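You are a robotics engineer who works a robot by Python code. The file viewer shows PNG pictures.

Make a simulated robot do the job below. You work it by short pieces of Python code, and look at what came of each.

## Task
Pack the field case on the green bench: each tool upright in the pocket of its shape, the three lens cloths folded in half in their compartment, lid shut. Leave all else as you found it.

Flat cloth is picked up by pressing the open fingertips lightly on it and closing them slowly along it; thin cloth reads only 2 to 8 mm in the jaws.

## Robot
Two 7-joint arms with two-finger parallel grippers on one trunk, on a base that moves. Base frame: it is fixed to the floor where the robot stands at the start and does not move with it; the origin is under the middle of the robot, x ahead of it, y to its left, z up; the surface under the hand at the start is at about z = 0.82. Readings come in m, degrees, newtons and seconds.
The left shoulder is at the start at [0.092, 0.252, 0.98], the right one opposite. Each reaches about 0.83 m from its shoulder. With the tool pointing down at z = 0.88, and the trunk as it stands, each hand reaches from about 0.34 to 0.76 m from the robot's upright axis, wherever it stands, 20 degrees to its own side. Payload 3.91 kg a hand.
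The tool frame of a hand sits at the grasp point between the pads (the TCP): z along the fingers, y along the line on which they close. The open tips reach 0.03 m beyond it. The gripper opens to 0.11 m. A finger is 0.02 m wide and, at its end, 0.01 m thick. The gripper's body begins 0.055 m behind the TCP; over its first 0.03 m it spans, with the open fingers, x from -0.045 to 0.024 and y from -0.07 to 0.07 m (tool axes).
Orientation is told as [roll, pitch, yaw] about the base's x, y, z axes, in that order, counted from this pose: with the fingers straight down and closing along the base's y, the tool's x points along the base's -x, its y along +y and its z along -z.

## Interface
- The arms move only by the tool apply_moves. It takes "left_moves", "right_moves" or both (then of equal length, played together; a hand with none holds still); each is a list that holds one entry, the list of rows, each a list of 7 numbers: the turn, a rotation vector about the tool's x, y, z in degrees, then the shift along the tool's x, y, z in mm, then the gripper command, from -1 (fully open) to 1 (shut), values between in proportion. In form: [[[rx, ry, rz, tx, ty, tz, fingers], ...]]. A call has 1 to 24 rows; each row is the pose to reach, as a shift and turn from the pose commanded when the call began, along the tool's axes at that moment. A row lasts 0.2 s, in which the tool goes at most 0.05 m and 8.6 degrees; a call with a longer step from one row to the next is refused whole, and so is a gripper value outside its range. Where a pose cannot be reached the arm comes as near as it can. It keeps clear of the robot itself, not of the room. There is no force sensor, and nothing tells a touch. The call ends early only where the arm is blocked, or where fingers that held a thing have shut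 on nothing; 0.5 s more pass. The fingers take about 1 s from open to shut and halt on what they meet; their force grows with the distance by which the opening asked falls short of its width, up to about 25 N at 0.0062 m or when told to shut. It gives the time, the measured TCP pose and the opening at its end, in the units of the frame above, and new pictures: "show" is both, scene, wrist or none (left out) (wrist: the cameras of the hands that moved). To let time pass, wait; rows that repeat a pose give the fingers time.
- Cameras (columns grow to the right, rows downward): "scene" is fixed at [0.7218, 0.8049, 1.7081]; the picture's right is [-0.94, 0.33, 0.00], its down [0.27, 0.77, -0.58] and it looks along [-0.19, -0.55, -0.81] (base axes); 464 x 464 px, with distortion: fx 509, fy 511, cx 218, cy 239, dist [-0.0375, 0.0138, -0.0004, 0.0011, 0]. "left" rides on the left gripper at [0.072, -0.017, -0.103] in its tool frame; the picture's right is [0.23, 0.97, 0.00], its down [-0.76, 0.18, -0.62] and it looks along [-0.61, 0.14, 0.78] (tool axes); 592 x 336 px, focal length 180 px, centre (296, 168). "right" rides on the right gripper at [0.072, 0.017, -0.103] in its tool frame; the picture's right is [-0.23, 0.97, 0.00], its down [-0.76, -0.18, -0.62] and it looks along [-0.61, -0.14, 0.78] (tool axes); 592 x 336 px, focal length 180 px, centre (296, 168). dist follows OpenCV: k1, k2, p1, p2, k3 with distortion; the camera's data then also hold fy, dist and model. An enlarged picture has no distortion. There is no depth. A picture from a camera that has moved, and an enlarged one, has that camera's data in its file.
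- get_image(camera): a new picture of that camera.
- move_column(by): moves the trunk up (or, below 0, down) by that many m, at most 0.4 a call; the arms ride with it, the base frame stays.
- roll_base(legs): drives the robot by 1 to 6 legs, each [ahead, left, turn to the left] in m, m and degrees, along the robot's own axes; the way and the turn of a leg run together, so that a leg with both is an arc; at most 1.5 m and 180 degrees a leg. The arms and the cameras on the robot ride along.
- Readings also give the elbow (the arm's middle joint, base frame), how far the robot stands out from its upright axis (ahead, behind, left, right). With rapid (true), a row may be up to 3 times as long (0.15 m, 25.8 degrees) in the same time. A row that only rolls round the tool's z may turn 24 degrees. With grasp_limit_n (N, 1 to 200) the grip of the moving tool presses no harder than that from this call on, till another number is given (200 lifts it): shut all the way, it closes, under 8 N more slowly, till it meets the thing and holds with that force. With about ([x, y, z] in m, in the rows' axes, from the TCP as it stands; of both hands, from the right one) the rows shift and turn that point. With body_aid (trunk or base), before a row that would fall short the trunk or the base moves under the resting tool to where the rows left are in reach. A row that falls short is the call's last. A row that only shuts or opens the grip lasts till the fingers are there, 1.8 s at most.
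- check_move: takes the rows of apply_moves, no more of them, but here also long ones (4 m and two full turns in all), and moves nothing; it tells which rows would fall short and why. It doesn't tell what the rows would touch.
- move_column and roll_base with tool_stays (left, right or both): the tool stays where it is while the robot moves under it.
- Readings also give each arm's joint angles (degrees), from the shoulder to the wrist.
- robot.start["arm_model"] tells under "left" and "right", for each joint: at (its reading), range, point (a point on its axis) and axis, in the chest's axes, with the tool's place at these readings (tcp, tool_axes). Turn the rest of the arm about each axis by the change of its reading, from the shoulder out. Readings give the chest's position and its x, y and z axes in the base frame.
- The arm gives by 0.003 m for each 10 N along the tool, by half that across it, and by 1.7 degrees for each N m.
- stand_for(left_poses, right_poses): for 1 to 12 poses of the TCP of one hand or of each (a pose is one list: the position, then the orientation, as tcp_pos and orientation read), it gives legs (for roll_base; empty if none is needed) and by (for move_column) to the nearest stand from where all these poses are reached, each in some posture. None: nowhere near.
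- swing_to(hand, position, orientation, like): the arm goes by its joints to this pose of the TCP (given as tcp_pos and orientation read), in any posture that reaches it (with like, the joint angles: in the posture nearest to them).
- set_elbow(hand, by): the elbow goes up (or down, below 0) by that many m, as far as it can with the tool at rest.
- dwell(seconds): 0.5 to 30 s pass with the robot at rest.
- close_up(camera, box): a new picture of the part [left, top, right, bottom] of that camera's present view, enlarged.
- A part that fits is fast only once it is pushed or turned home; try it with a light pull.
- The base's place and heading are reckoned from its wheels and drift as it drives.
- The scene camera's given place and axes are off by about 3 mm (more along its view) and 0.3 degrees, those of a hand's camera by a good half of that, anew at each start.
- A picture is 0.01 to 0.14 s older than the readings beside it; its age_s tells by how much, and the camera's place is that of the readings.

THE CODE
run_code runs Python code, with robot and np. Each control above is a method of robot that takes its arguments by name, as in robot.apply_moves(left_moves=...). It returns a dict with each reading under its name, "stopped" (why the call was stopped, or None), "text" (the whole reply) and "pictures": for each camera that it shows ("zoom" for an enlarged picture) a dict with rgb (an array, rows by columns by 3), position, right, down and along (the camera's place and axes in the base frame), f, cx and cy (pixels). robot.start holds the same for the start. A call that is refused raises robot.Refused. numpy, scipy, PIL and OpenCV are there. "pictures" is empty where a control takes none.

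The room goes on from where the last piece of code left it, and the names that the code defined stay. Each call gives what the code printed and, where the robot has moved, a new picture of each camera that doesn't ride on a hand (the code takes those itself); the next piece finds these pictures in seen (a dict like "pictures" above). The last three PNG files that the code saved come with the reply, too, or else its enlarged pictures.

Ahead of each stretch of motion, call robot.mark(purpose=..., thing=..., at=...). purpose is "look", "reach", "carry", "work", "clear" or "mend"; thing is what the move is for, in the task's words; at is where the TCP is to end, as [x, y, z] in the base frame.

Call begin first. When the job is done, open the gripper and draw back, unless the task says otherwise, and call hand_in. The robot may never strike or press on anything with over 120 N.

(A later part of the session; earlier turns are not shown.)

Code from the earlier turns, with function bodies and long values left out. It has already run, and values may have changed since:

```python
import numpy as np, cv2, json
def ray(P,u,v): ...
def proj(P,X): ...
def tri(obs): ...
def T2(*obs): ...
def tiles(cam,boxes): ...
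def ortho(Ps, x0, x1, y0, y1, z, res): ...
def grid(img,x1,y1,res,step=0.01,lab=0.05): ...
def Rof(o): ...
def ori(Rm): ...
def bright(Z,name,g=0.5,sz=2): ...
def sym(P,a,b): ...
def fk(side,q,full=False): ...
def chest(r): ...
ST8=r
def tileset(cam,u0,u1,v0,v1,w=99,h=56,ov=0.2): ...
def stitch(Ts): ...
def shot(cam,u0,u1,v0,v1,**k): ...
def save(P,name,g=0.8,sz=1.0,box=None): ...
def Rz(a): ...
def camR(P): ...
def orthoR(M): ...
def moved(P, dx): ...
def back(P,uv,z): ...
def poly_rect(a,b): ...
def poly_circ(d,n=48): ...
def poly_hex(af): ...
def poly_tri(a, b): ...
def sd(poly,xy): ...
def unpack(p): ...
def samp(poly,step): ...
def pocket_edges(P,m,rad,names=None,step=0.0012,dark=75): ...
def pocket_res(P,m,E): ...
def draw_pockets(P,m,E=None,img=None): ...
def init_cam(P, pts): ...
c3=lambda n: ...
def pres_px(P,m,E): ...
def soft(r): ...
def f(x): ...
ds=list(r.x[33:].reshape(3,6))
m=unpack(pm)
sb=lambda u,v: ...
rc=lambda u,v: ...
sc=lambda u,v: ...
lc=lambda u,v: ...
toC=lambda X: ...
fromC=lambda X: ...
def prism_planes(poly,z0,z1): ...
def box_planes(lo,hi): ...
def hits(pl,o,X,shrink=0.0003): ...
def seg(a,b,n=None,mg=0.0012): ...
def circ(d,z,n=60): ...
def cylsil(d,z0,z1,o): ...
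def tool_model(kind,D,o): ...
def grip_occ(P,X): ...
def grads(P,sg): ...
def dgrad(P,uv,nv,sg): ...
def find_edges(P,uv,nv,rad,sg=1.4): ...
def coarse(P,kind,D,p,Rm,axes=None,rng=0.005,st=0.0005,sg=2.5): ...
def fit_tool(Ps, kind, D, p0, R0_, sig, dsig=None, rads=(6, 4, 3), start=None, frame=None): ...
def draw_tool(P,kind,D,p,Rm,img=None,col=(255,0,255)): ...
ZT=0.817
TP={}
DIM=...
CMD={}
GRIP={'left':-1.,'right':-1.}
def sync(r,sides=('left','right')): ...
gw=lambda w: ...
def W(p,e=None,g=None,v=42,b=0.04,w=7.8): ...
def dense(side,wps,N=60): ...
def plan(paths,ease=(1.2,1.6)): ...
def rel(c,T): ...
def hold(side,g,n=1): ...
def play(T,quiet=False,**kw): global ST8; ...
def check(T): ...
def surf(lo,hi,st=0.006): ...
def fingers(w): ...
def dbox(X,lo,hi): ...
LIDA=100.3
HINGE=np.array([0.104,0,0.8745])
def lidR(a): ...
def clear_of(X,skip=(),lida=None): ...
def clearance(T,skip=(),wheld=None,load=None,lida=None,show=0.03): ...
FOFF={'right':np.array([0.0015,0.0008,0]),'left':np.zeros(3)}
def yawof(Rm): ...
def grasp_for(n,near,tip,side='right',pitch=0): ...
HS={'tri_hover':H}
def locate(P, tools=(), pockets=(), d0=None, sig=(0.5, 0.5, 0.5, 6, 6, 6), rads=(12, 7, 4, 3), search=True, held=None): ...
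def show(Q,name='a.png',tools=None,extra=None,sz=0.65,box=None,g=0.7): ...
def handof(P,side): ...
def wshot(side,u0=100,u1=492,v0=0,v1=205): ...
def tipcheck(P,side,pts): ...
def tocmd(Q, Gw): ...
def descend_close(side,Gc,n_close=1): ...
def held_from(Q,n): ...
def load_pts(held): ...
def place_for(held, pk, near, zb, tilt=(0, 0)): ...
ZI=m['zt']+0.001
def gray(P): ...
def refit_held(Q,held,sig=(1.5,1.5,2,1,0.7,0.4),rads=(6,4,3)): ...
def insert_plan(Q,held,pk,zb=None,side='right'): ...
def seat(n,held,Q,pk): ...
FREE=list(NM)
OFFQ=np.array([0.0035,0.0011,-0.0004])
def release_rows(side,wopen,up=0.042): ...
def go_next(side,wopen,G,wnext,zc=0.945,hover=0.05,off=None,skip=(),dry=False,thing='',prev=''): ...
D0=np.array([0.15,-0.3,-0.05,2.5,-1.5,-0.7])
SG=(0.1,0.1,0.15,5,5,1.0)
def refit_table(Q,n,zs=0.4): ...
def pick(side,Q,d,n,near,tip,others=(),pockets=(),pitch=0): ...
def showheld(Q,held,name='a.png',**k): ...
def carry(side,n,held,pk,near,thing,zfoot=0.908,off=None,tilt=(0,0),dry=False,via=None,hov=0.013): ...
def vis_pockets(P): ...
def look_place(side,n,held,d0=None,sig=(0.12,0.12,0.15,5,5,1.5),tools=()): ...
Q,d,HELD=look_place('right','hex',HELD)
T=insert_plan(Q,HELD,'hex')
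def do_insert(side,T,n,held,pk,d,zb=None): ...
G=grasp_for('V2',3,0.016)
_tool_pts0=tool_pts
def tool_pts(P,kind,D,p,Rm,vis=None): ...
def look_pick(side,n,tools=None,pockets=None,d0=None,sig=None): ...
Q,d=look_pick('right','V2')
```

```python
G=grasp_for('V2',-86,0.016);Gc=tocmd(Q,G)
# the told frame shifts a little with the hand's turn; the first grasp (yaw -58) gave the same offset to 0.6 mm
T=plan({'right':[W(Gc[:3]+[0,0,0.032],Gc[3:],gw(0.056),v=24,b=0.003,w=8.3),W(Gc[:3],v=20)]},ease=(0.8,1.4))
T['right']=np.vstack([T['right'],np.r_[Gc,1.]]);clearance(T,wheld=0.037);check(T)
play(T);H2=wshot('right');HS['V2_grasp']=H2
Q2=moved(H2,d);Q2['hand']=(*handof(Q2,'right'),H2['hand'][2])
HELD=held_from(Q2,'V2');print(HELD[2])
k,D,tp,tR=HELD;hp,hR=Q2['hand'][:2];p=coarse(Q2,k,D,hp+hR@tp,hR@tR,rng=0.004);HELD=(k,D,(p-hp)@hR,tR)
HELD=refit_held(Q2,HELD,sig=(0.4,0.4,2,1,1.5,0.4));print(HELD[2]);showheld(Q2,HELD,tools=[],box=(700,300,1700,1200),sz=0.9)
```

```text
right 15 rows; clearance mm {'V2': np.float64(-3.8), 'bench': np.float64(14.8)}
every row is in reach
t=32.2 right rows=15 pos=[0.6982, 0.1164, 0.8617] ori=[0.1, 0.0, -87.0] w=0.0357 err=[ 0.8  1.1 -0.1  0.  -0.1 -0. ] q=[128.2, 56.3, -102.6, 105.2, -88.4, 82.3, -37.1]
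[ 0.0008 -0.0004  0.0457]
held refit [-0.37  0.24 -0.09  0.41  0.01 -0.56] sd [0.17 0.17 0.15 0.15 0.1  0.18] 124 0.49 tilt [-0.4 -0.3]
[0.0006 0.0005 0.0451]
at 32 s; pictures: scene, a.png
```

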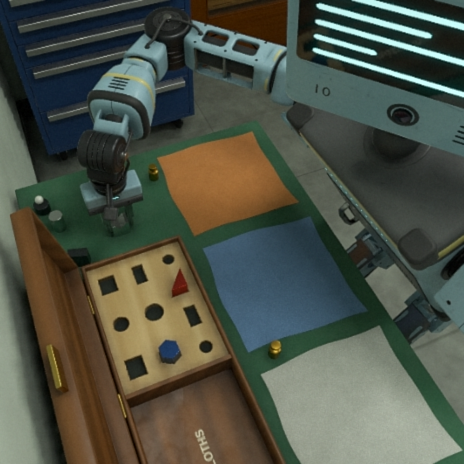

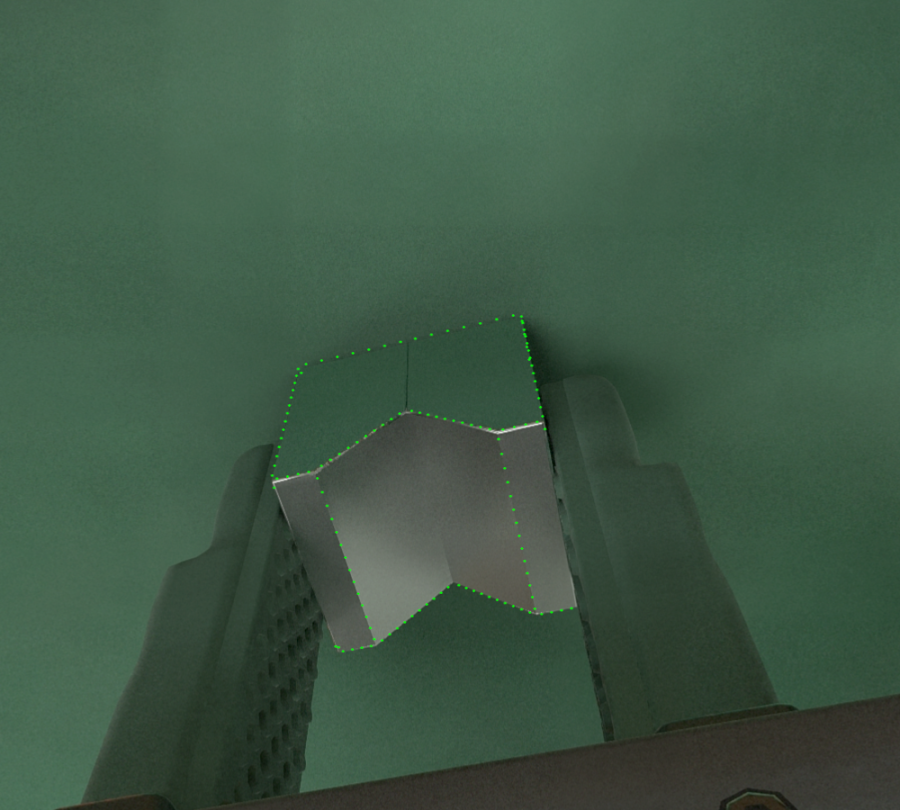

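```python
OFFQ=np.array([0.0028,0.0011,-0.0004])
T=carry('right','V2',HELD,'sqL',3,'V-block',dry=True,via=[W([0.70,0.30,0.9535],[0,0,-35],b=0.08)])
carry('right','V2',HELD,'sqL',3,'V-block',via=[W([0.70,0.30,0.9535],[0,0,-35],b=0.08)])
Q,d,HELD=look_place('right','V2',HELD)
T=insert_plan(Q,HELD,'sqL');clearance(T,wheld=0.036)
```

```text
hover [0.7431 0.4465 0.9192 0.     0.     3.1313]
right 16 rows; clearance mm {'bench': np.float64(-0.5), 'insert': np.float64(13.3), 'case': np.float64(18.3)}
every row is in reach
hover [0.7431 0.4465 0.9192 0.     0.     3.1313]
right 16 rows; clearance mm {'bench': np.float64(-0.5), 'insert': np.float64(13.3), 'case': np.float64(18.3)}
t=35.8 right rows=16 pos=[0.7434, 0.4472, 0.9184] ori=[-0.1, 0.2, 3.0] w=0.0356 err=[ 0.3  0.7 -0.8 -0.1  0.2 -0.1] q=[126.9, 0.7, -93.0, 58.4, -83.7, 90.4, -118.0]
cam corr [ 0.15 -0.41 -0.03  1.25 -0.07 -0.76] sd [0.06 0.07 0.03 0.24 0.15 0.28] tcp world-told mm [ 2.   0.2 -0.3] {} {'sqL': (29, 0.18), 'cyl': (37, 0.46), 'sqR': (78, 0.4), 'big': (39, 0.29)}
held refit [-0.05  0.13  0.09 -0.37 -0.01  0.28] sd [0.17 0.15 0.17 0.12 0.1  0.17] 130 0.6 tilt [ 0.3 -0. ]
foot now [0.7445 0.4481 0.8724] shift mm [  0.71   0.07 -22.58] dyaw 0.27 tilt [ 0.3 -0. ]
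right 6 rows; clearance mm {'insert': np.float64(6.0), 'case': np.float64(18.0), 'lid': np.float64(22.5)}
at 36 s; pictures: scene, a.png
```

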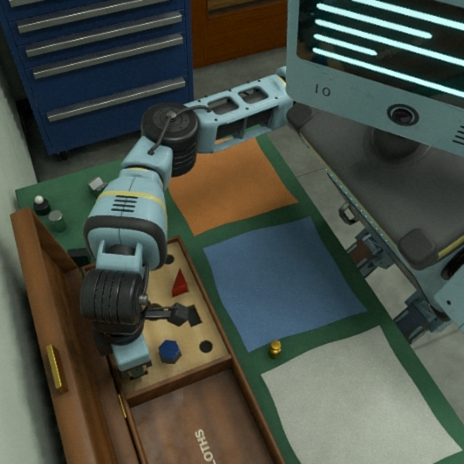

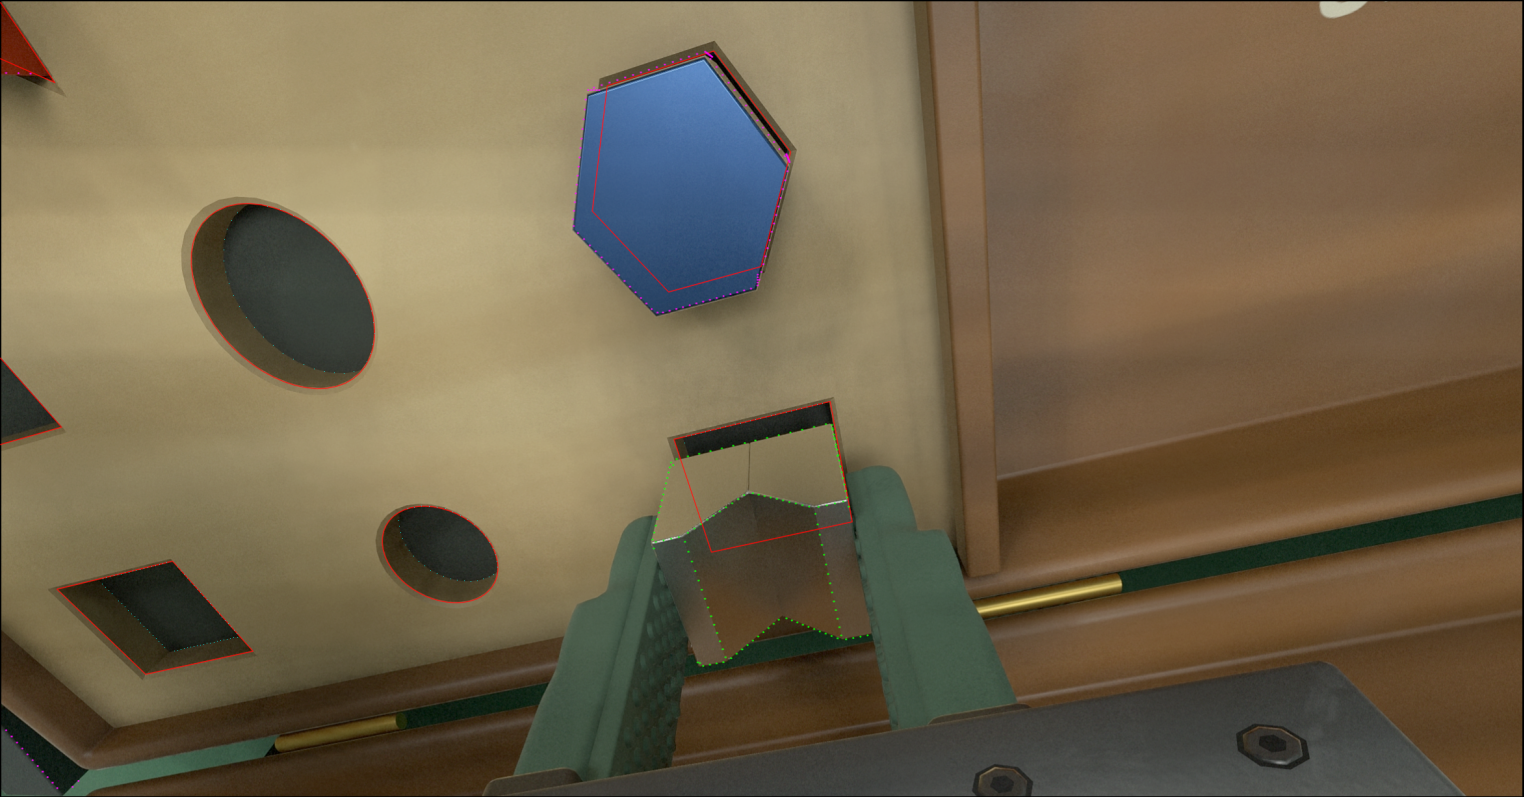

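```python
do_insert('right',T,'V2',HELD,'sqL',d)
OFFP=np.array([0.004,-0.0015,-0.0005])
G=grasp_for('V1',30,0.016);print(G)
go_next('right',0.045,G,0.053,thing='second V-block',dry=True)
go_next('right',0.045,G,0.053,thing='second V-block')
Q,d=look_pick('right','V1',d0=[0.15,-0.35,-0.05,3.5,-2.5,-0.5])
```

```text
t=37.2 right rows=6 pos=[0.7444, 0.4472, 0.896] ori=[-0.1, 0.2, 3.5] w=0.0356 err=[ 0.6  0.6 -0.6 -0.1  0.2  0.1] q=[124.9, 0.6, -93.9, 58.4, -84.9, 88.6, -118.5]
cam corr [ 0.18 -0.41 -0.08  1.79  0.09 -0.78] sd [0.05 0.06 0.03 0.2  0.12 0.26] tcp world-told mm [ 2.5  0.3 -0.3] {} {'cyl': (36, 0.33), 'sqR': (75, 0.62), 'big': (39, 0.3)}
held refit [ 0.02  0.81 -0.02  0.62  0.03 -0.16] sd [0.26 0.25 0.18 0.22 0.16 0.22] 103 0.49 tilt [1.2 0. ]
foot minus pocket floor centre mm [0.22 0.08 1.18]
[ 0.7243 -0.0022  0.8625  0.      0.     30.0693]
right 16 rows; clearance mm {'V2': np.float64(3.0), 'insert': np.float64(6.0), 'case': np.float64(13.9)}
right hand would fall short: row 15, 16 (row 15: joint 7 at its end (1 is at the shoulder); short by 0.004 m and 0.0 degrees; another posture of the arm reaches the last pose; with body_aid the robot looks for a place from which the rows are in reach)
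right 16 rows; clearance mm {'V2': np.float64(3.0), 'insert': np.float64(6.0), 'case': np.float64(13.9)}
STOPPED time: 41.1
left_tcp_pos: [0.3955, 0.7562, 1.2997]
left_orientation: [0.1, 0.4, 7.4]
left_grip_width: 0.11
left_joint angles: [45.6, 140.5, 23.1, 93.4, 148.7, -115.3, 22.1]
left_elbow: [0.134, 0.8088, 1.337]
right_tcp_pos: [0.7203, 0.0033, 0.9245]
right_orientation: [0.2, -0.1, 29.6]
right_grip_width: 0.0526
right_joint angles: [121.3, 66.3, -82.8, 95.9, -89.2, 96.8, -172.6]
right_elbow: [0.4589, -0.1569, 1.0769]
right hand out of reach, approached as far as the arm can: row 15 (row 15: joint 7 at its end (1 is at the shoulder); short by 0.004 m and 0.0 degrees)
right joints allow a turn about the tool's z of: [340.0, 0.0]
trunk travel left (down, up): [-0.339, 0.176]
robot x, y, heading: [0.1522, 0.353, 7.4]
stands out: [0.57, 0.31, 0.53, 0.61]
chest position: [0.2124, 0.3608, 1.0845]
chest axes: [[0.8455, 0.1093, -0.5227], [-0.1281, 0.9918, 0.0002], [0.5184, 0.0669, 0.8525]] {'right': array([-0.0477,  3.9681, 11.5442,  0.2232,  0.0128, -0.4691])}
Traceback (most recent call last):
  File "code34", line 6, in <module>
    go_next('right',0.045,G,0.053,thing='second V-block')
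    ~~~~~~~^^^^^^^^^^^^^^^^^^^^^^^^^^^^^^^^^^^^^^^^^^^^^^
  File "code27", line 17, in go_next
    return play(T)
  File "code20", line 45, in play
    print('STOPPED',r['text'],err);raise RuntimeError('stopped')
                                   ^^^^^^^^^^^^^^^^^^^^^^^^^^^^^
RuntimeError: stopped
at 41 s; pictures: scene, b.png
```

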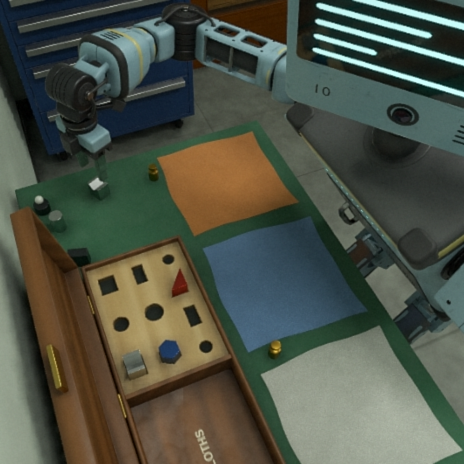

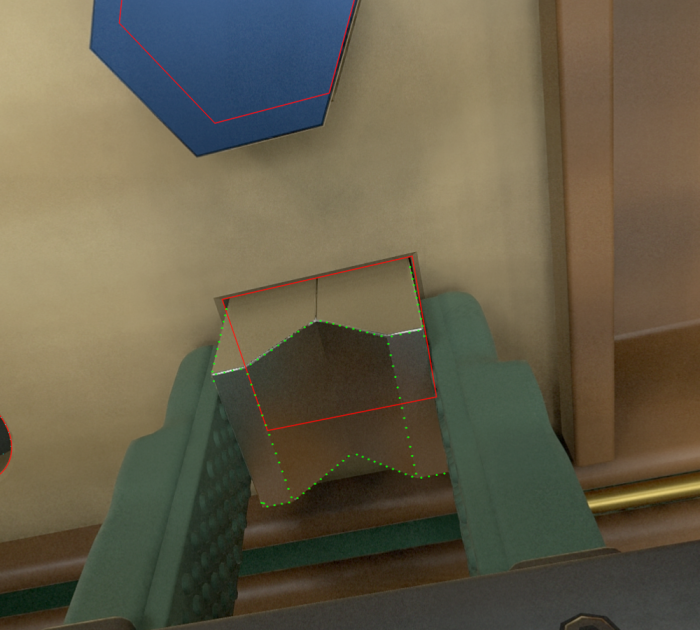

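```python
sync(ST8,['right']);CMD['right'][3:5]=0
def ok(T):
    r=check(T);assert 'every row is in reach' in r['text'],'not in reach'
Hp=G[:3]-OFFP
T=plan({'right':[W(Hp+[0,0,0.045],[0,0,26.0],v=20)]},ease=(0.6,1.0))
ok({'right':np.vstack([T['right'],np.r_[Hp,0,0,26,0]])})
r=play(T)
Q,d=look_pick('right','V1',d0=[0.15,-0.35,-0.05,3.5,-2.5,-0.5])
```

```text
every row is in reach
t=41.9 right rows=2 pos=[0.7201, -0.0008, 0.9078] ori=[0.1, 0.0, 26.0] w=0.0526 err=[-0.2 -0.1 -0.2  0.1  0.   0. ] q=[119.5, 66.9, -83.4, 96.1, -90.2, 94.7, -169.5]
cam corr [ 0.17 -0.33 -0.1   4.07 -2.49  0.55] sd [0.09 0.1  0.13 0.34 0.34 0.43] tcp world-told mm [ 4.7 -2.3  1. ] {'V1': (166, 0.89)} {}
V1 refit [-0.   -0.    0.17  0.07  0.02 -0.17] 167 0.78
at 42 s; pictures: scene, a.png
```

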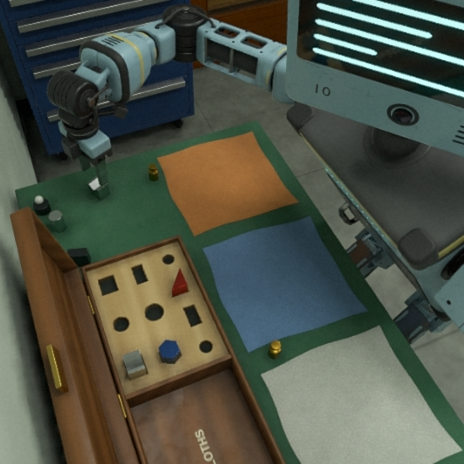

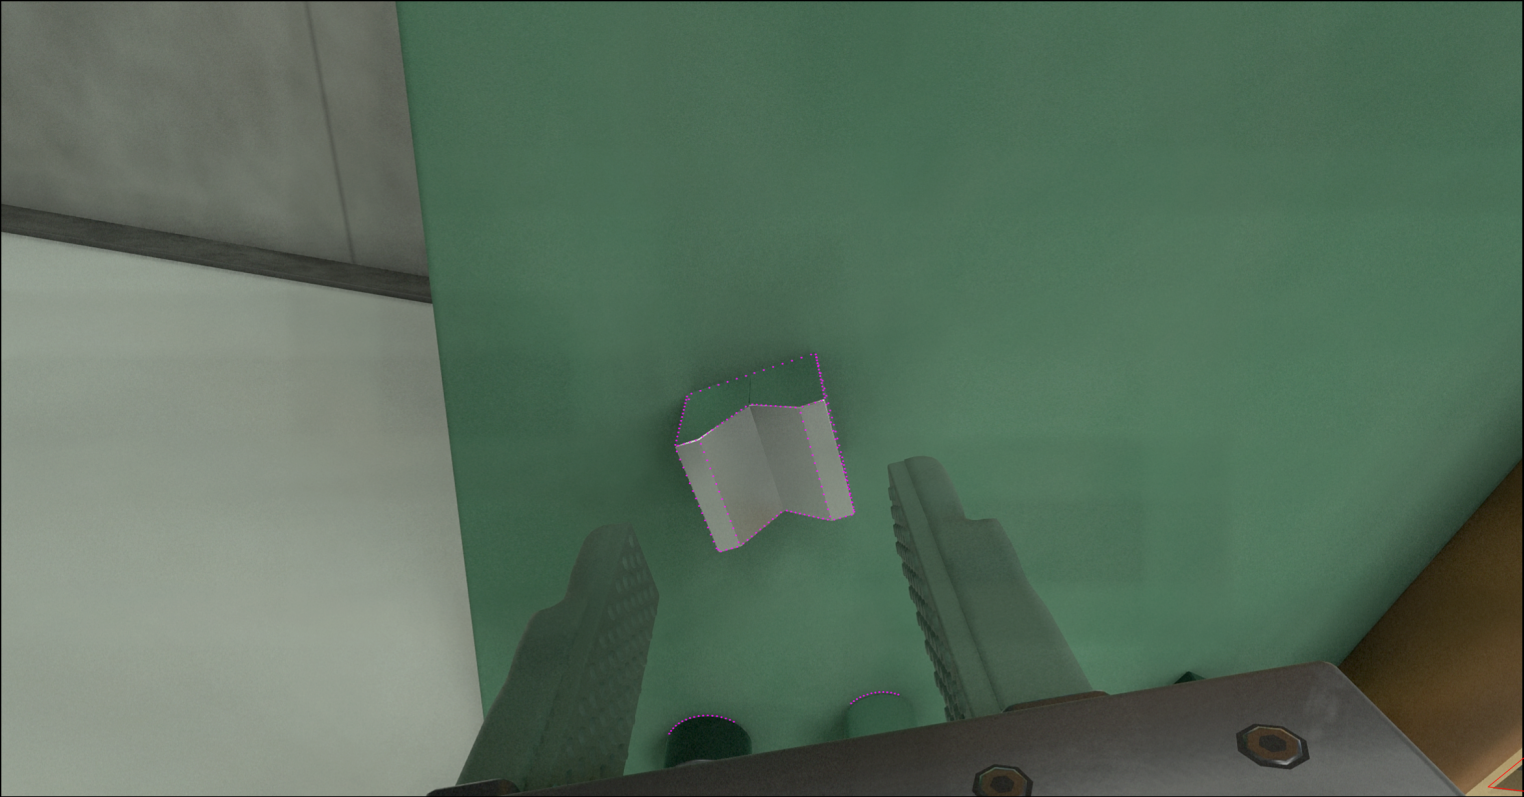

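```python
G=grasp_for('V1',30,0.016);Gc=tocmd(Q,G);Gc[5]=27.0;T=descend_close('right',Gc);ok(T);play(T)
H2=wshot('right');HS['V1_grasp']=H2;Q2=moved(H2,d);Q2['hand']=(*handof(Q2,'right'),H2['hand'][2])
k,D,p,Rm=TP['V1'];TP['V1']=(k,D,p,Rz(ori(Q2['hand'][1])[2]))
HELD=refit_held(Q2,held_from(Q2,'V1'),sig=(0.4,0.4,2,1,1.5,0.4),rads=(9,6,4,3));print(HELD[2]);showheld(Q2,HELD,'c.png',tools=[],box=(700,300,1700,1200),sz=0.7)
def carry(side,n,held,pk,near,thing,zfoot=0.908,off=None,tilt=(0,0),dry=False,via=None,hov=0.013,lift=None):
    off=OFFQ if off is None else off;Ph=place_for(held,pk,near,ZI+hov,tilt);Ph[:3]-=off;c=CMD[side];zc=Ph[2]+zfoot-ZI-hov
    wp=(lift or [W(c[:3]+[0,0,0.025],v=25,b=0.012),W([c[0],c[1],zc],b=0.04)])+(via or [])+[W([*Ph[:2],zc],Ph[3:],b=0.022),W(Ph[:3],v=25)]
    T=plan({side:wp});print('hover',Ph)
    clearance(T,skip=[n],wheld=ST8[side+'_grip_width'],load=load_pts(held),show=0.02)
    ok({side:np.vstack([T[side],T[side][-1]-[0,0,0.024,0,0,0,0]])})
    if dry: return T
    robot.mark(purpose='carry',thing=thing,at=list(map(float,Ph[:3]-[0,0,0.024])))
    play(T);TP.pop(n)
c=CMD['right']
carry('right','V1',HELD,'sqR',3,'second V-block',off=np.array([0.003,0.0002,-0.0008]),lift=[W(c[:3]+[0,0,0.025],c[3:]-[0,0,2],v=25,b=0.012),W([c[0],c[1],0.953],c[3:]-[0,0,8],b=0.04)])
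Q,d,HELD=look_place('right','V1',HELD)
T=insert_plan(Q,HELD,'sqR');clearance(T,wheld=0.036)
```

```text
every row is in reach
t=43.7 right rows=5 pos=[0.7208, 0.0004, 0.8619] ori=[0.1, -0.1, 27.3] w=0.0357 err=[-0.   0.3 -0.   0.1 -0.   0.3] q=[114.5, 66.8, -84.7, 95.9, -92.8, 89.1, -170.9]
held refit [-0.05 -0.85  0.08 -0.25 -0.26 -1.02] sd [0.2  0.19 0.17 0.16 0.11 0.18] 114 0.5 tilt [-0.7 -0.4]
[0.0013 0.0005 0.0454]
hover [0.7545 0.2698 0.9199 0.     0.     3.576 ]
right 12 rows; clearance mm {'bench': np.float64(-0.7), 'insert': np.float64(13.6), 'lid': np.float64(14.8), 'case': np.float64(18.6)}
every row is in reach
t=46.6 right rows=12 pos=[0.7544, 0.2702, 0.9192] ori=[0.1, 0.0, 3.8] w=0.0357 err=[-0.1  0.4 -0.7  0.1  0.   0.2] q=[120.6, 29.3, -83.2, 83.2, -91.3, 96.2, -122.5]
cam corr [ 0.3  -0.32 -0.1   2.89 -1.08 -0.17] sd [0.09 0.1  0.04 0.3  0.32 0.15] tcp world-told mm [ 3.4 -0.7  0.2] {} {'cyl': (39, 0.16), 'sqR': (30, 0.42), 'big': (23, 0.35), 'rectR': (47, 0.34)}
held refit [-0.05  1.33  0.    0.63  0.04 -0.15] sd [0.16 0.16 0.16 0.12 0.09 0.16] 129 0.5 tilt [ 0.6 -0.3]
foot now [0.7553 0.2701 0.874 ] shift mm [  0.84   0.23 -24.16] dyaw -0.1 tilt [ 0.6 -0.3]
right 6 rows; clearance mm {'insert': np.float64(5.1), 'lid': np.float64(13.6), 'case': np.float64(14.8)}
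at 47 s; pictures: scene, c.png, a.png
```

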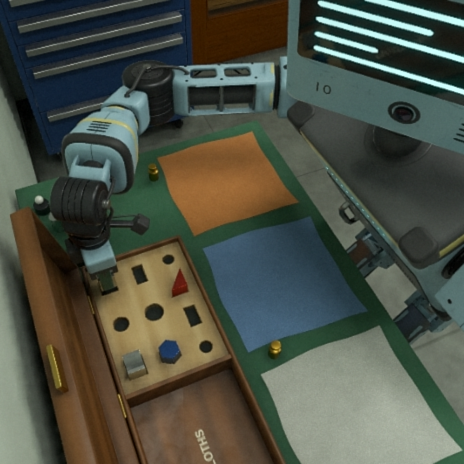

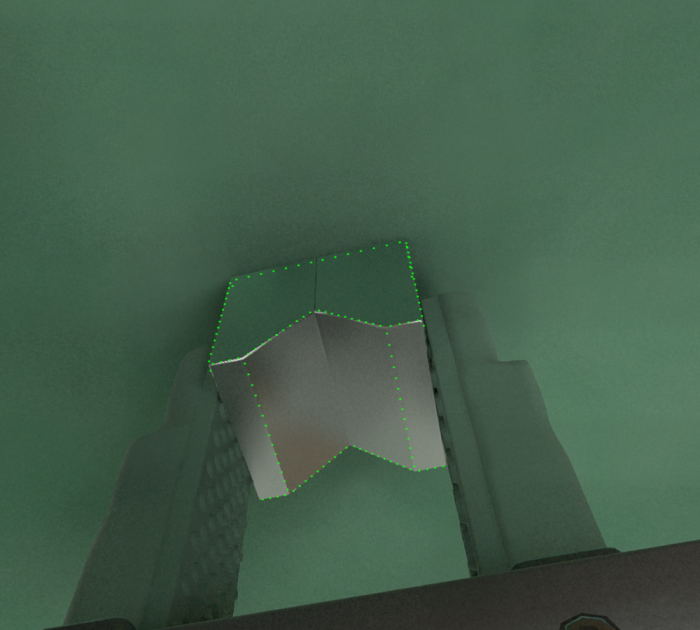

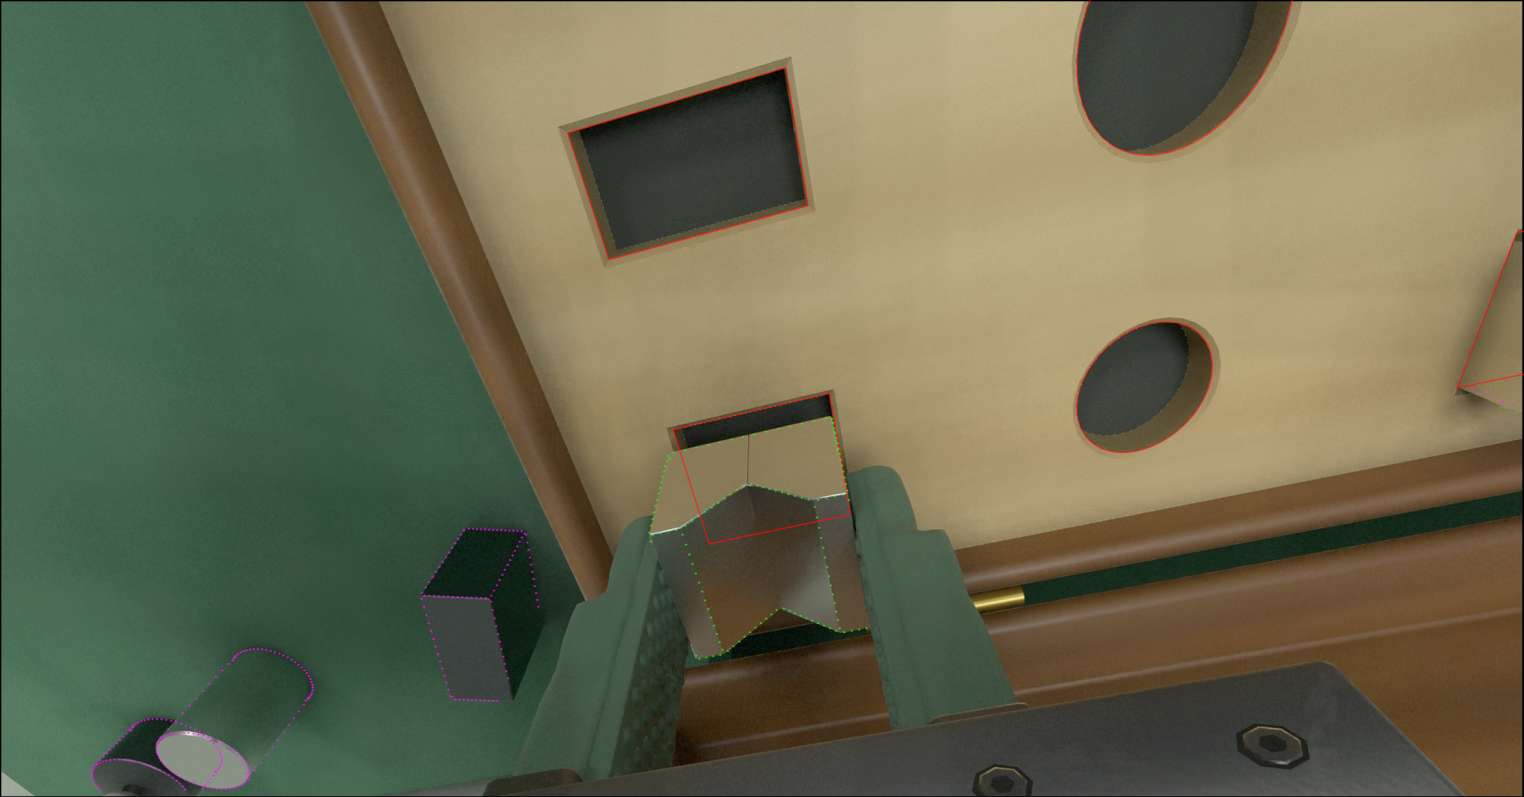

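```python
do_insert('right',T,'V1',HELD,'sqR',d)
def go_next(side,wopen,G,wnext,zc=0.945,hover=0.05,off=None,skip=(),dry=False,thing='',via=None,hv=None):
    off=OFFP if off is None else off;c=CMD[side].copy();g0=GRIP[side];GRIP[side]=gw(wopen);hv=np.array([0,0,hover]) if hv is None else np.array(hv);Hp=G[:3]-off+hv
    T=plan({side:[W(c[:3]+[0,0,0.03],v=30,b=0.008),W(np.r_[c[:2],max(zc+0.008,c[2]+0.05)],g=gw(wopen),b=0.025)]+(via or [])+[W(np.r_[Hp[:2],max(zc,Hp[2]+0.02)],G[3:],gw(wnext),b=0.03),W(Hp,v=30)]},ease=(1.0,1.5))
    T[side]=np.vstack([np.r_[c,gw(wopen)],T[side]]);GRIP[side]=g0
    clearance(T,skip=skip,show=0.025)
    ok({side:np.vstack([T[side],np.r_[G[:3]-off,G[3:],0]])})
    if dry: return T
    robot.mark(purpose='reach',thing=thing,at=list(map(float,G[:3])))
    return play(T)
G=grasp_for('cyl',10,0.017,pitch=-10);print(G)
T=go_next('right',0.045,G,0.045,thing='steel cylinder',dry=True,via=[W([0.752,0.14,0.955],[0,-5,6],b=0.05)],hover=0.052)
```

```text
t=48.1 right rows=6 pos=[0.7549, 0.27, 0.8955] ori=[0.0, 0.1, 3.8] w=0.0357 err=[-0.4 -0.  -0.2 -0.   0.1  0.3] q=[118.5, 29.3, -84.1, 83.3, -92.9, 94.2, -122.7]
cam corr [ 0.3  -0.29 -0.08  2.99 -0.87 -0.18] sd [0.08 0.08 0.04 0.2  0.23 0.13] tcp world-told mm [ 3.5 -0.4  0.1] {} {'cyl': (38, 0.23), 'big': (21, 0.32), 'rectR': (47, 0.08)}
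held refit [ 0.06 -0.54  0.   -0.44 -0.06  0.14] sd [0.29 0.24 0.17 0.21 0.17 0.22] 102 0.45 tilt [ 0.1 -0.2]
foot minus pocket floor centre mm [ 0.43 -0.22  0.83]
[  0.8224   0.0647   0.8642   0.     -10.      10.    ]
right 10 rows; clearance mm {'V1': np.float64(4.0), 'insert': np.float64(5.1), 'case': np.float64(11.1), 'lid': np.float64(13.1)}
every row is in reach
at 48 s; pictures: scene, b.png
```

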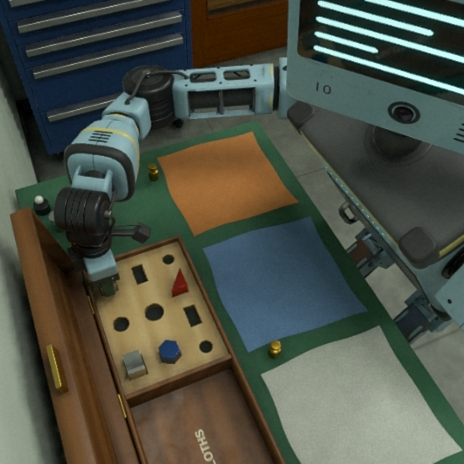

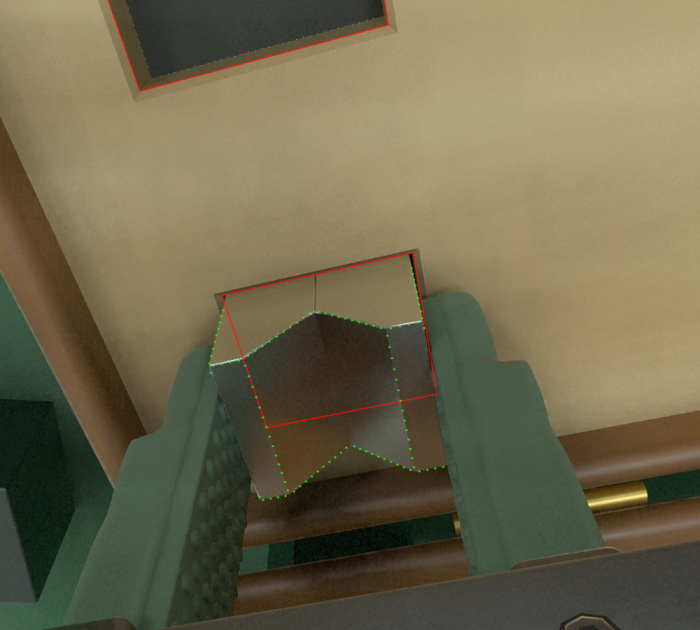

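```python
go_next('right',0.045,G,0.045,thing='steel cylinder',via=[W([0.752,0.14,0.955],[0,-5,6],b=0.05)],hover=0.052)
H=wshot('right',100,592);HS['cyl_hover']=H
Q,d=locate(H,['cyl','ball','K1'],[],d0=[0.15,-0.35,-0.05,4,-2.5,0],sig=SG);refit_table(Q,'cyl');show(Q,sz=0.55)
```

```text
right 10 rows; clearance mm {'V1': np.float64(4.0), 'insert': np.float64(5.1), 'case': np.float64(11.1), 'lid': np.float64(13.1)}
every row is in reach
t=50.8 right rows=10 pos=[0.8182, 0.0666, 0.9171] ori=[-0.1, -9.9, 9.9] w=0.0457 err=[-0.2  0.4  0.4 -0.1  0.1 -0.1] q=[119.7, 51.1, -82.2, 80.3, -96.6, 87.3, -153.7]
cam corr [ 0.23 -0.29 -0.09  4.63 -1.56 -0.04] sd [0.07 0.08 0.04 0.25 0.28 0.15] tcp world-told mm [ 5.1 -1.3  0.4] {'cyl': (99, 1.02), 'ball': (117, 0.53), 'K1': (118, 0.45)} {}
cyl refit [ 0.   -0.    0.   -0.39  0.1   0.45] 98 0.52
at 51 s; pictures: scene, a.png
```

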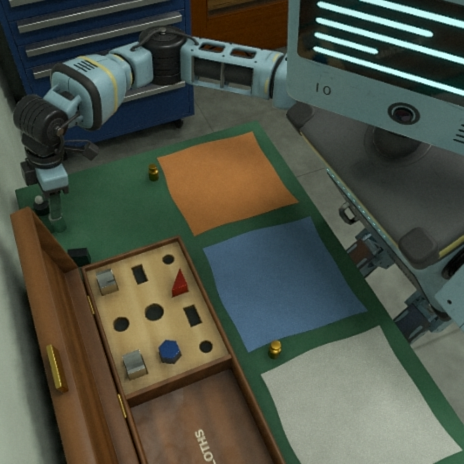

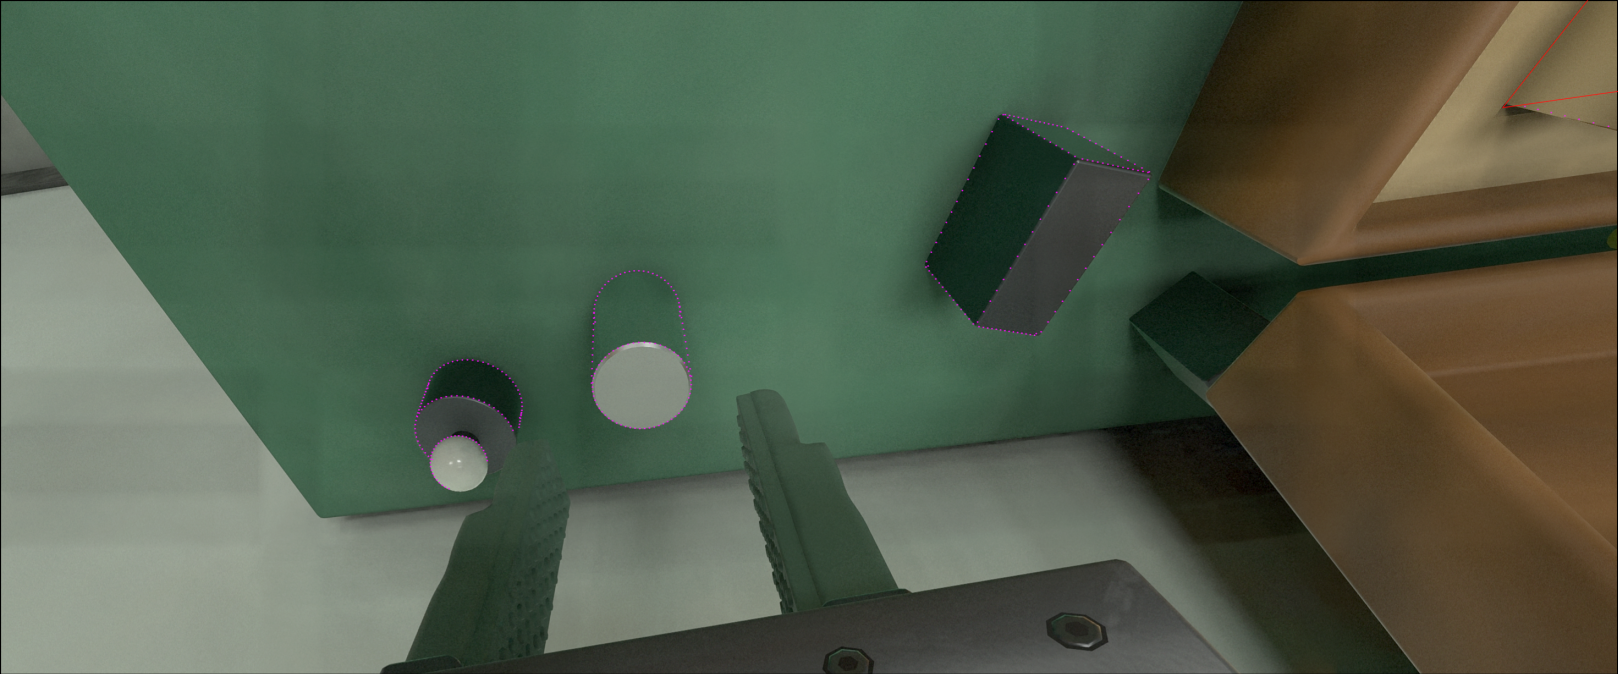

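```python
save(Q,'a.png',g=0.5,sz=3,box=(1980,420,2420,800))
for u,v in((1193,270),(1130,320),(1160,186),(321,517),(1100,428)): X=back(Q,np.array([u,v])/0.55,ZT)[0];print(X,toC(X))
for u,v in((1300,264),(1298,291),(1208,398)): print([toC(back(Q,np.array([u,v])/0.55,z)[0]) for z in(0.868,0.872,0.876)])
```

```text
[0.8245 0.2475 0.817 ] [ 0.1304 -0.116   0.817 ]
[0.8407 0.2362 0.817 ] [ 0.1458 -0.1284  0.817 ]
[0.7985 0.2216 0.817 ] [ 0.1028 -0.1403  0.817 ]
[ 0.9069 -0.0776  0.817 ] [ 0.1928 -0.4456  0.817 ]
[0.8874 0.2499 0.817 ] [ 0.1933 -0.1175  0.817 ]
[array([ 0.1044, -0.1379,  0.868 ]), array([ 0.1021, -0.1423,  0.872 ]), array([ 0.0999, -0.1467,  0.876 ])]
[array([ 0.1115, -0.1336,  0.868 ]), array([ 0.109 , -0.1382,  0.872 ]), array([ 0.1065, -0.1427,  0.876 ])]
[array([ 0.1418, -0.1376,  0.868 ]), array([ 0.1385, -0.142 ,  0.872 ]), array([ 0.1351, -0.1464,  0.876 ])]
at 51 s; pictures: a.png
```

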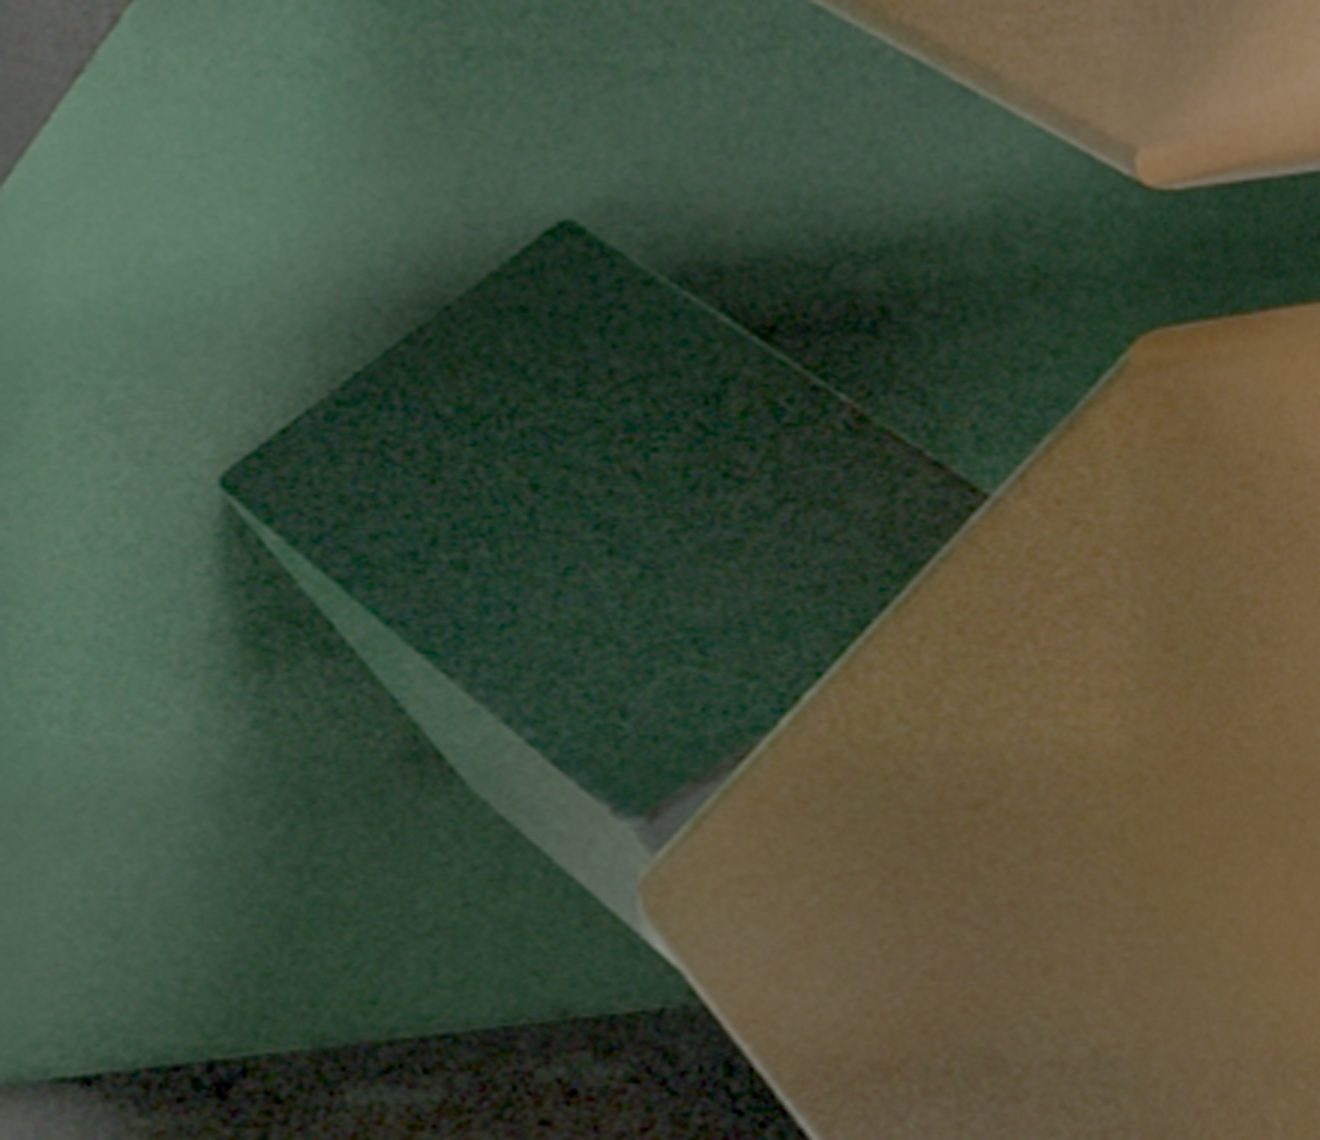

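```python
TP['K2']=('rect',np.array(DIM['rect']),np.r_[fromC([0.1507,-0.1066,0])[:2],ZT],Rz(54.7-90))
k,D,p,Rm=TP['K2']
_old=tool_pts
def lid_occ(P,X):
    oc=(toC(P['position'])-HINGE)@lidR(LIDA);Y=(toC(X)-HINGE)@lidR(LIDA)
    return hits(box_planes([-0.207,-0.143,-0.001],[0.0,0.441,0.037]),oc,Y,0)|hits(box_planes([-0.103,-0.142,0.8],[0.104,0.44,0.873]),toC(P['position']),toC(X),0)
def tool_pts(P,kind,D,p,Rm,vis=None):
    if vis is None and toC(p)[0]>0.11 and toC(p)[1]>-0.16:
        vis=_old(P,kind,D,p,Rm)[2];E,S=tool_model(kind,D,(P['position']-p)@Rm);vis&=~lid_occ(P,E[:,:3]@Rm.T+p)
    return _old(P,kind,D,p,Rm,vis)
refit_table(Q,'K2');print(toC(TP['K2'][2]),yawof(TP['K2'][3]));Qcyl=Q
show(Q,'a.png',g=0.5,sz=1.5,box=(1980,420,2420,800))
# wall from the skirting on the floor
Hh=HS['hex_hover'];save(Hh,'b.png',g=0.45,sz=2,box=(0,450,450,700))
SG1=moved(shot('scene',0,130,70,250),ds[2]);save(SG1,'c.png',g=0.6,sz=1.0);SG1['tcp']=Q['hand']
Hv=HS['V1_in'];hp,hR=Hv['hand'][:2]
for u,v in((425,298),(450,293),(470,298),(485,320),(497,362),(527,362),(545,410),(560,450),(603,550),(213,348),(190,352),(175,380),(163,428),(133,442),(112,510),(70,620)):
    o,dd=ray(Hv,700+u/0.7,300+v/0.7);o=(o-hp)@hR-FOFF['right'];dd=dd@hR;X=o+dd*(0.01-o[0])/dd[0];print((u,v),'thick',round((abs(X[1])-0.0181)*1000,1),'z',round(X[2]*1000,1))
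```

```text
K2 refit [ 0.   -0.    2.41 -0.79  0.02 -0.04] 55 0.16
[ 0.1499 -0.1065  0.817 ] -32.88836152892727
(425, 298) thick 1.3 z 29.4
(450, 293) thick 5.9 z 29.2
(470, 298) thick 9.1 z 25.4
(485, 320) thick 10.3 z 15.8
(497, 362) thick 9.9 z 1.3
(527, 362) thick 14.1 z -0.5
(545, 410) thick 13.9 z -14.1
(560, 450) thick 13.7 z -23.6
(603, 550) thick 13.9 z -42.6
(213, 348) thick 3.8 z 27.6
(190, 352) thick 8.6 z 28.0
(175, 380) thick 9.9 z 17.8
(163, 428) thick 9.2 z 1.7
(133, 442) thick 14.0 z -0.8
(112, 510) thick 13.4 z -18.5
(70, 620) thick 13.8 z -39.8
at 51 s; pictures: a.png, b.png, c.png
```

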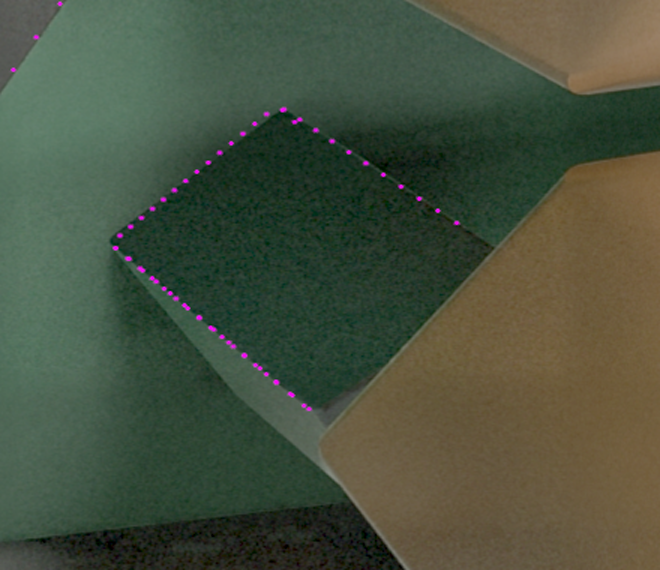

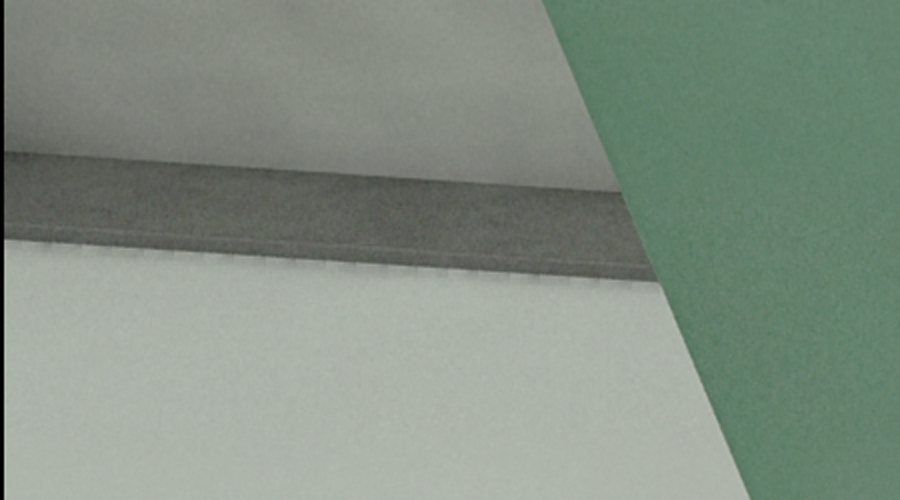

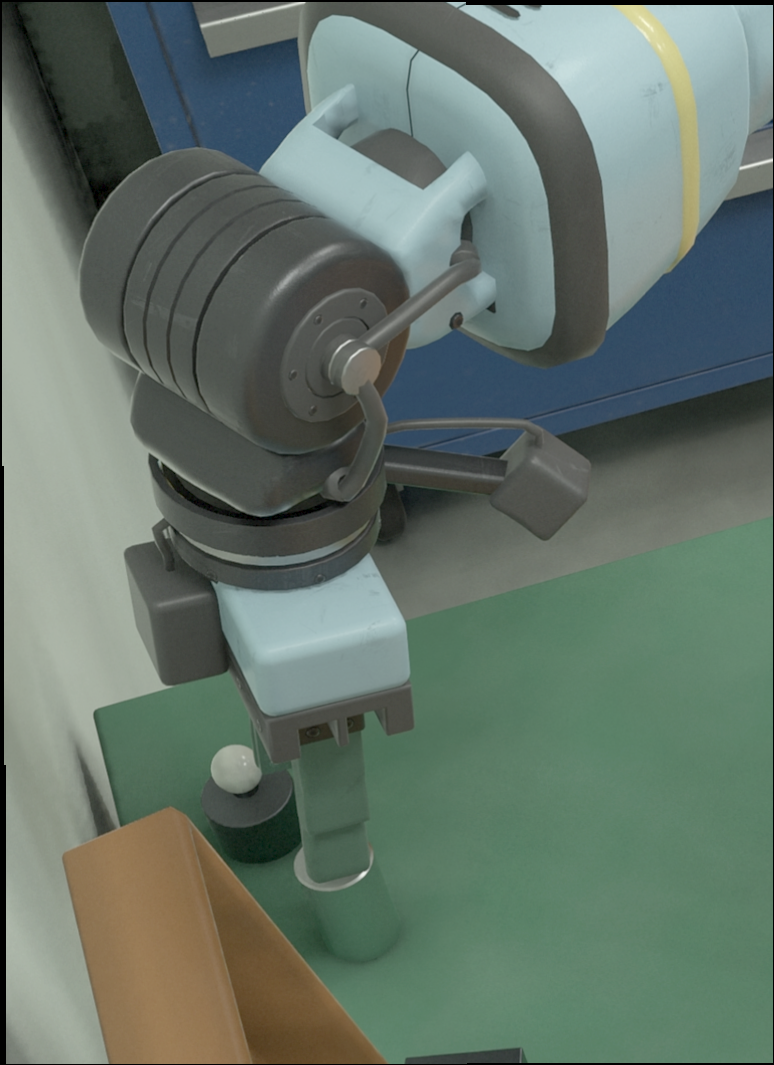

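```python
X=back(Qcyl,np.array([1980+470/3,420+790/3]),ZT)[0];A_=back(Qcyl,np.array([1980+220/3,420+482/3]),ZT)[0];B_=back(Qcyl,np.array([1980+567/3,420+218/3]),ZT)[0]
print(toC(X),toC(A_),toC(B_),np.linalg.norm(X-A_),np.degrees(np.arctan2(*(X-A_)[1::-1])),np.degrees(np.arctan2(*(B_-A_)[1::-1]))-90)
hp,hR=Qcyl['hand'][:2]
def intool(P,u,v,ax,val,hand):
    o,dd=ray(P,u,v);o=(o-hand[0])@hand[1];dd=dd@hand[1];return ((o+dd*(val-o[ax])/dd[ax])*1000).round(1)
for u,v in((1120,560),(382,668)): print('rail wrist',intool(Qcyl,u/0.55,v/0.55,0,0.024,(hp,hR)),intool(Qcyl,u/0.55,v/0.55,2,-0.055,(hp,hR)))
for n,u,v,ax,val in[('rail-',271,762,2,-0.055),('rail+',414,728,2,-0.055),('rail+',414,728,0,0.024),('box front',165,683,0,-0.045),('box front',165,683,2,-0.06),('box rear',150,605,0,-0.045),('box rear2',124,550,0,-0.045),
   ('cam',545,540,1,0.03),('cam',592,490,1,0.03),('cam',490,502,1,0.02),('cam',530,430,1,0.003),('cam',590,460,1,0.012),('ring',150,470,1,0),('ring',383,480,1,0),('wrist cap',360,367,2,-0.19),('wrist L',80,270,2,-0.19)]:
    print(n,intool(SG1,u,v,ax,val,(hp,hR)))
Qh=moved(Hh,[0.2,-0.35,-0.08,3.5,-2.8,-0.5])
for u,v in((5,152),(620,192)): print('skirting foot',toC(back(Qh,np.array([u/2,450+v/2]),0)[0]))
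for u,v in((5,238),(658,281)): print('skirting top',[toC(back(Qh,np.array([u/2,450+v/2]),z)[0]) for z in(0.08,0.1,0.12)])
for u,v in((0,204),(429,276)): print('skirting foot',toC(back(moved(HS['V1_hover'],[0.17,-0.33,-0.1,4,-2.5,0.5]),np.array([u,v])/0.65,0)[0]))
for u,v in((0,231),(431,303)): print('skirting top',[toC(back(moved(HS['V1_hover'],[0.17,-0.33,-0.1,4,-2.5,0.5]),np.array([u,v])/0.65,z)[0]) for z in(0.08,0.1,0.12)])
```

```text
[ 0.1718 -0.0998  0.817 ] [ 0.1455 -0.1287  0.817 ] [ 0.1307 -0.1159  0.817 ] 0.0391302089159409 51.236572774279516 52.52159848521896
rail wrist [ 24.   55.3 -56.2] [ 22.8  56.3 -55. ]
rail wrist [ 24.  -28.5 -54.3] [ 24.7 -27.8 -55. ]
rail- [-22.1  54.6 -55. ]
rail+ [ 24.   55.3 -55. ]
rail+ [ 24.   55.4 -55.1]
box front [-45.   26.  -71.5]
box front [-43.   14.1 -60. ]
box rear [ -45.    23.5 -102.6]
box rear2 [ -45.    -5.3 -100.9]
cam [ 79.   30.  -98.8]
cam [  95.3   30.  -115.5]
cam [  64.6   20.  -110.8]
cam [  84.6    3.  -122. ]
cam [ 101.4   12.  -112.1]
ring [ -34.2    0.  -134.7]
ring [  36.4    0.  -111.6]
wrist cap [  22.    39.4 -190. ]
wrist L [ -39.5  -28.2 -190. ]
skirting foot [ 0.1952 -1.3232  0.    ]
skirting foot [ 0.1947 -1.0567  0.    ]
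skirting top [array([ 0.2042, -1.2635,  0.08  ]), array([ 0.1968, -1.2428,  0.1   ]), array([ 0.1894, -1.2222,  0.12  ])]
skirting top [array([ 0.2044, -0.9966,  0.08  ]), array([ 0.197 , -0.9817,  0.1   ]), array([ 0.1896, -0.9667,  0.12  ])]
skirting foot [ 0.1956 -1.2725  0.    ]
skirting foot [ 0.1941 -0.7661  0.    ]
skirting top [array([ 0.2042, -1.2148,  0.08  ]), array([ 0.1985, -1.1967,  0.1   ]), array([ 0.1929, -1.1786,  0.12  ])]
skirting top [array([ 0.2041, -0.7365,  0.08  ]), array([ 0.1984, -0.7287,  0.1   ]), array([ 0.1928, -0.7209,  0.12  ])]
at 51 s; pictures: none, as the robot has not moved
```

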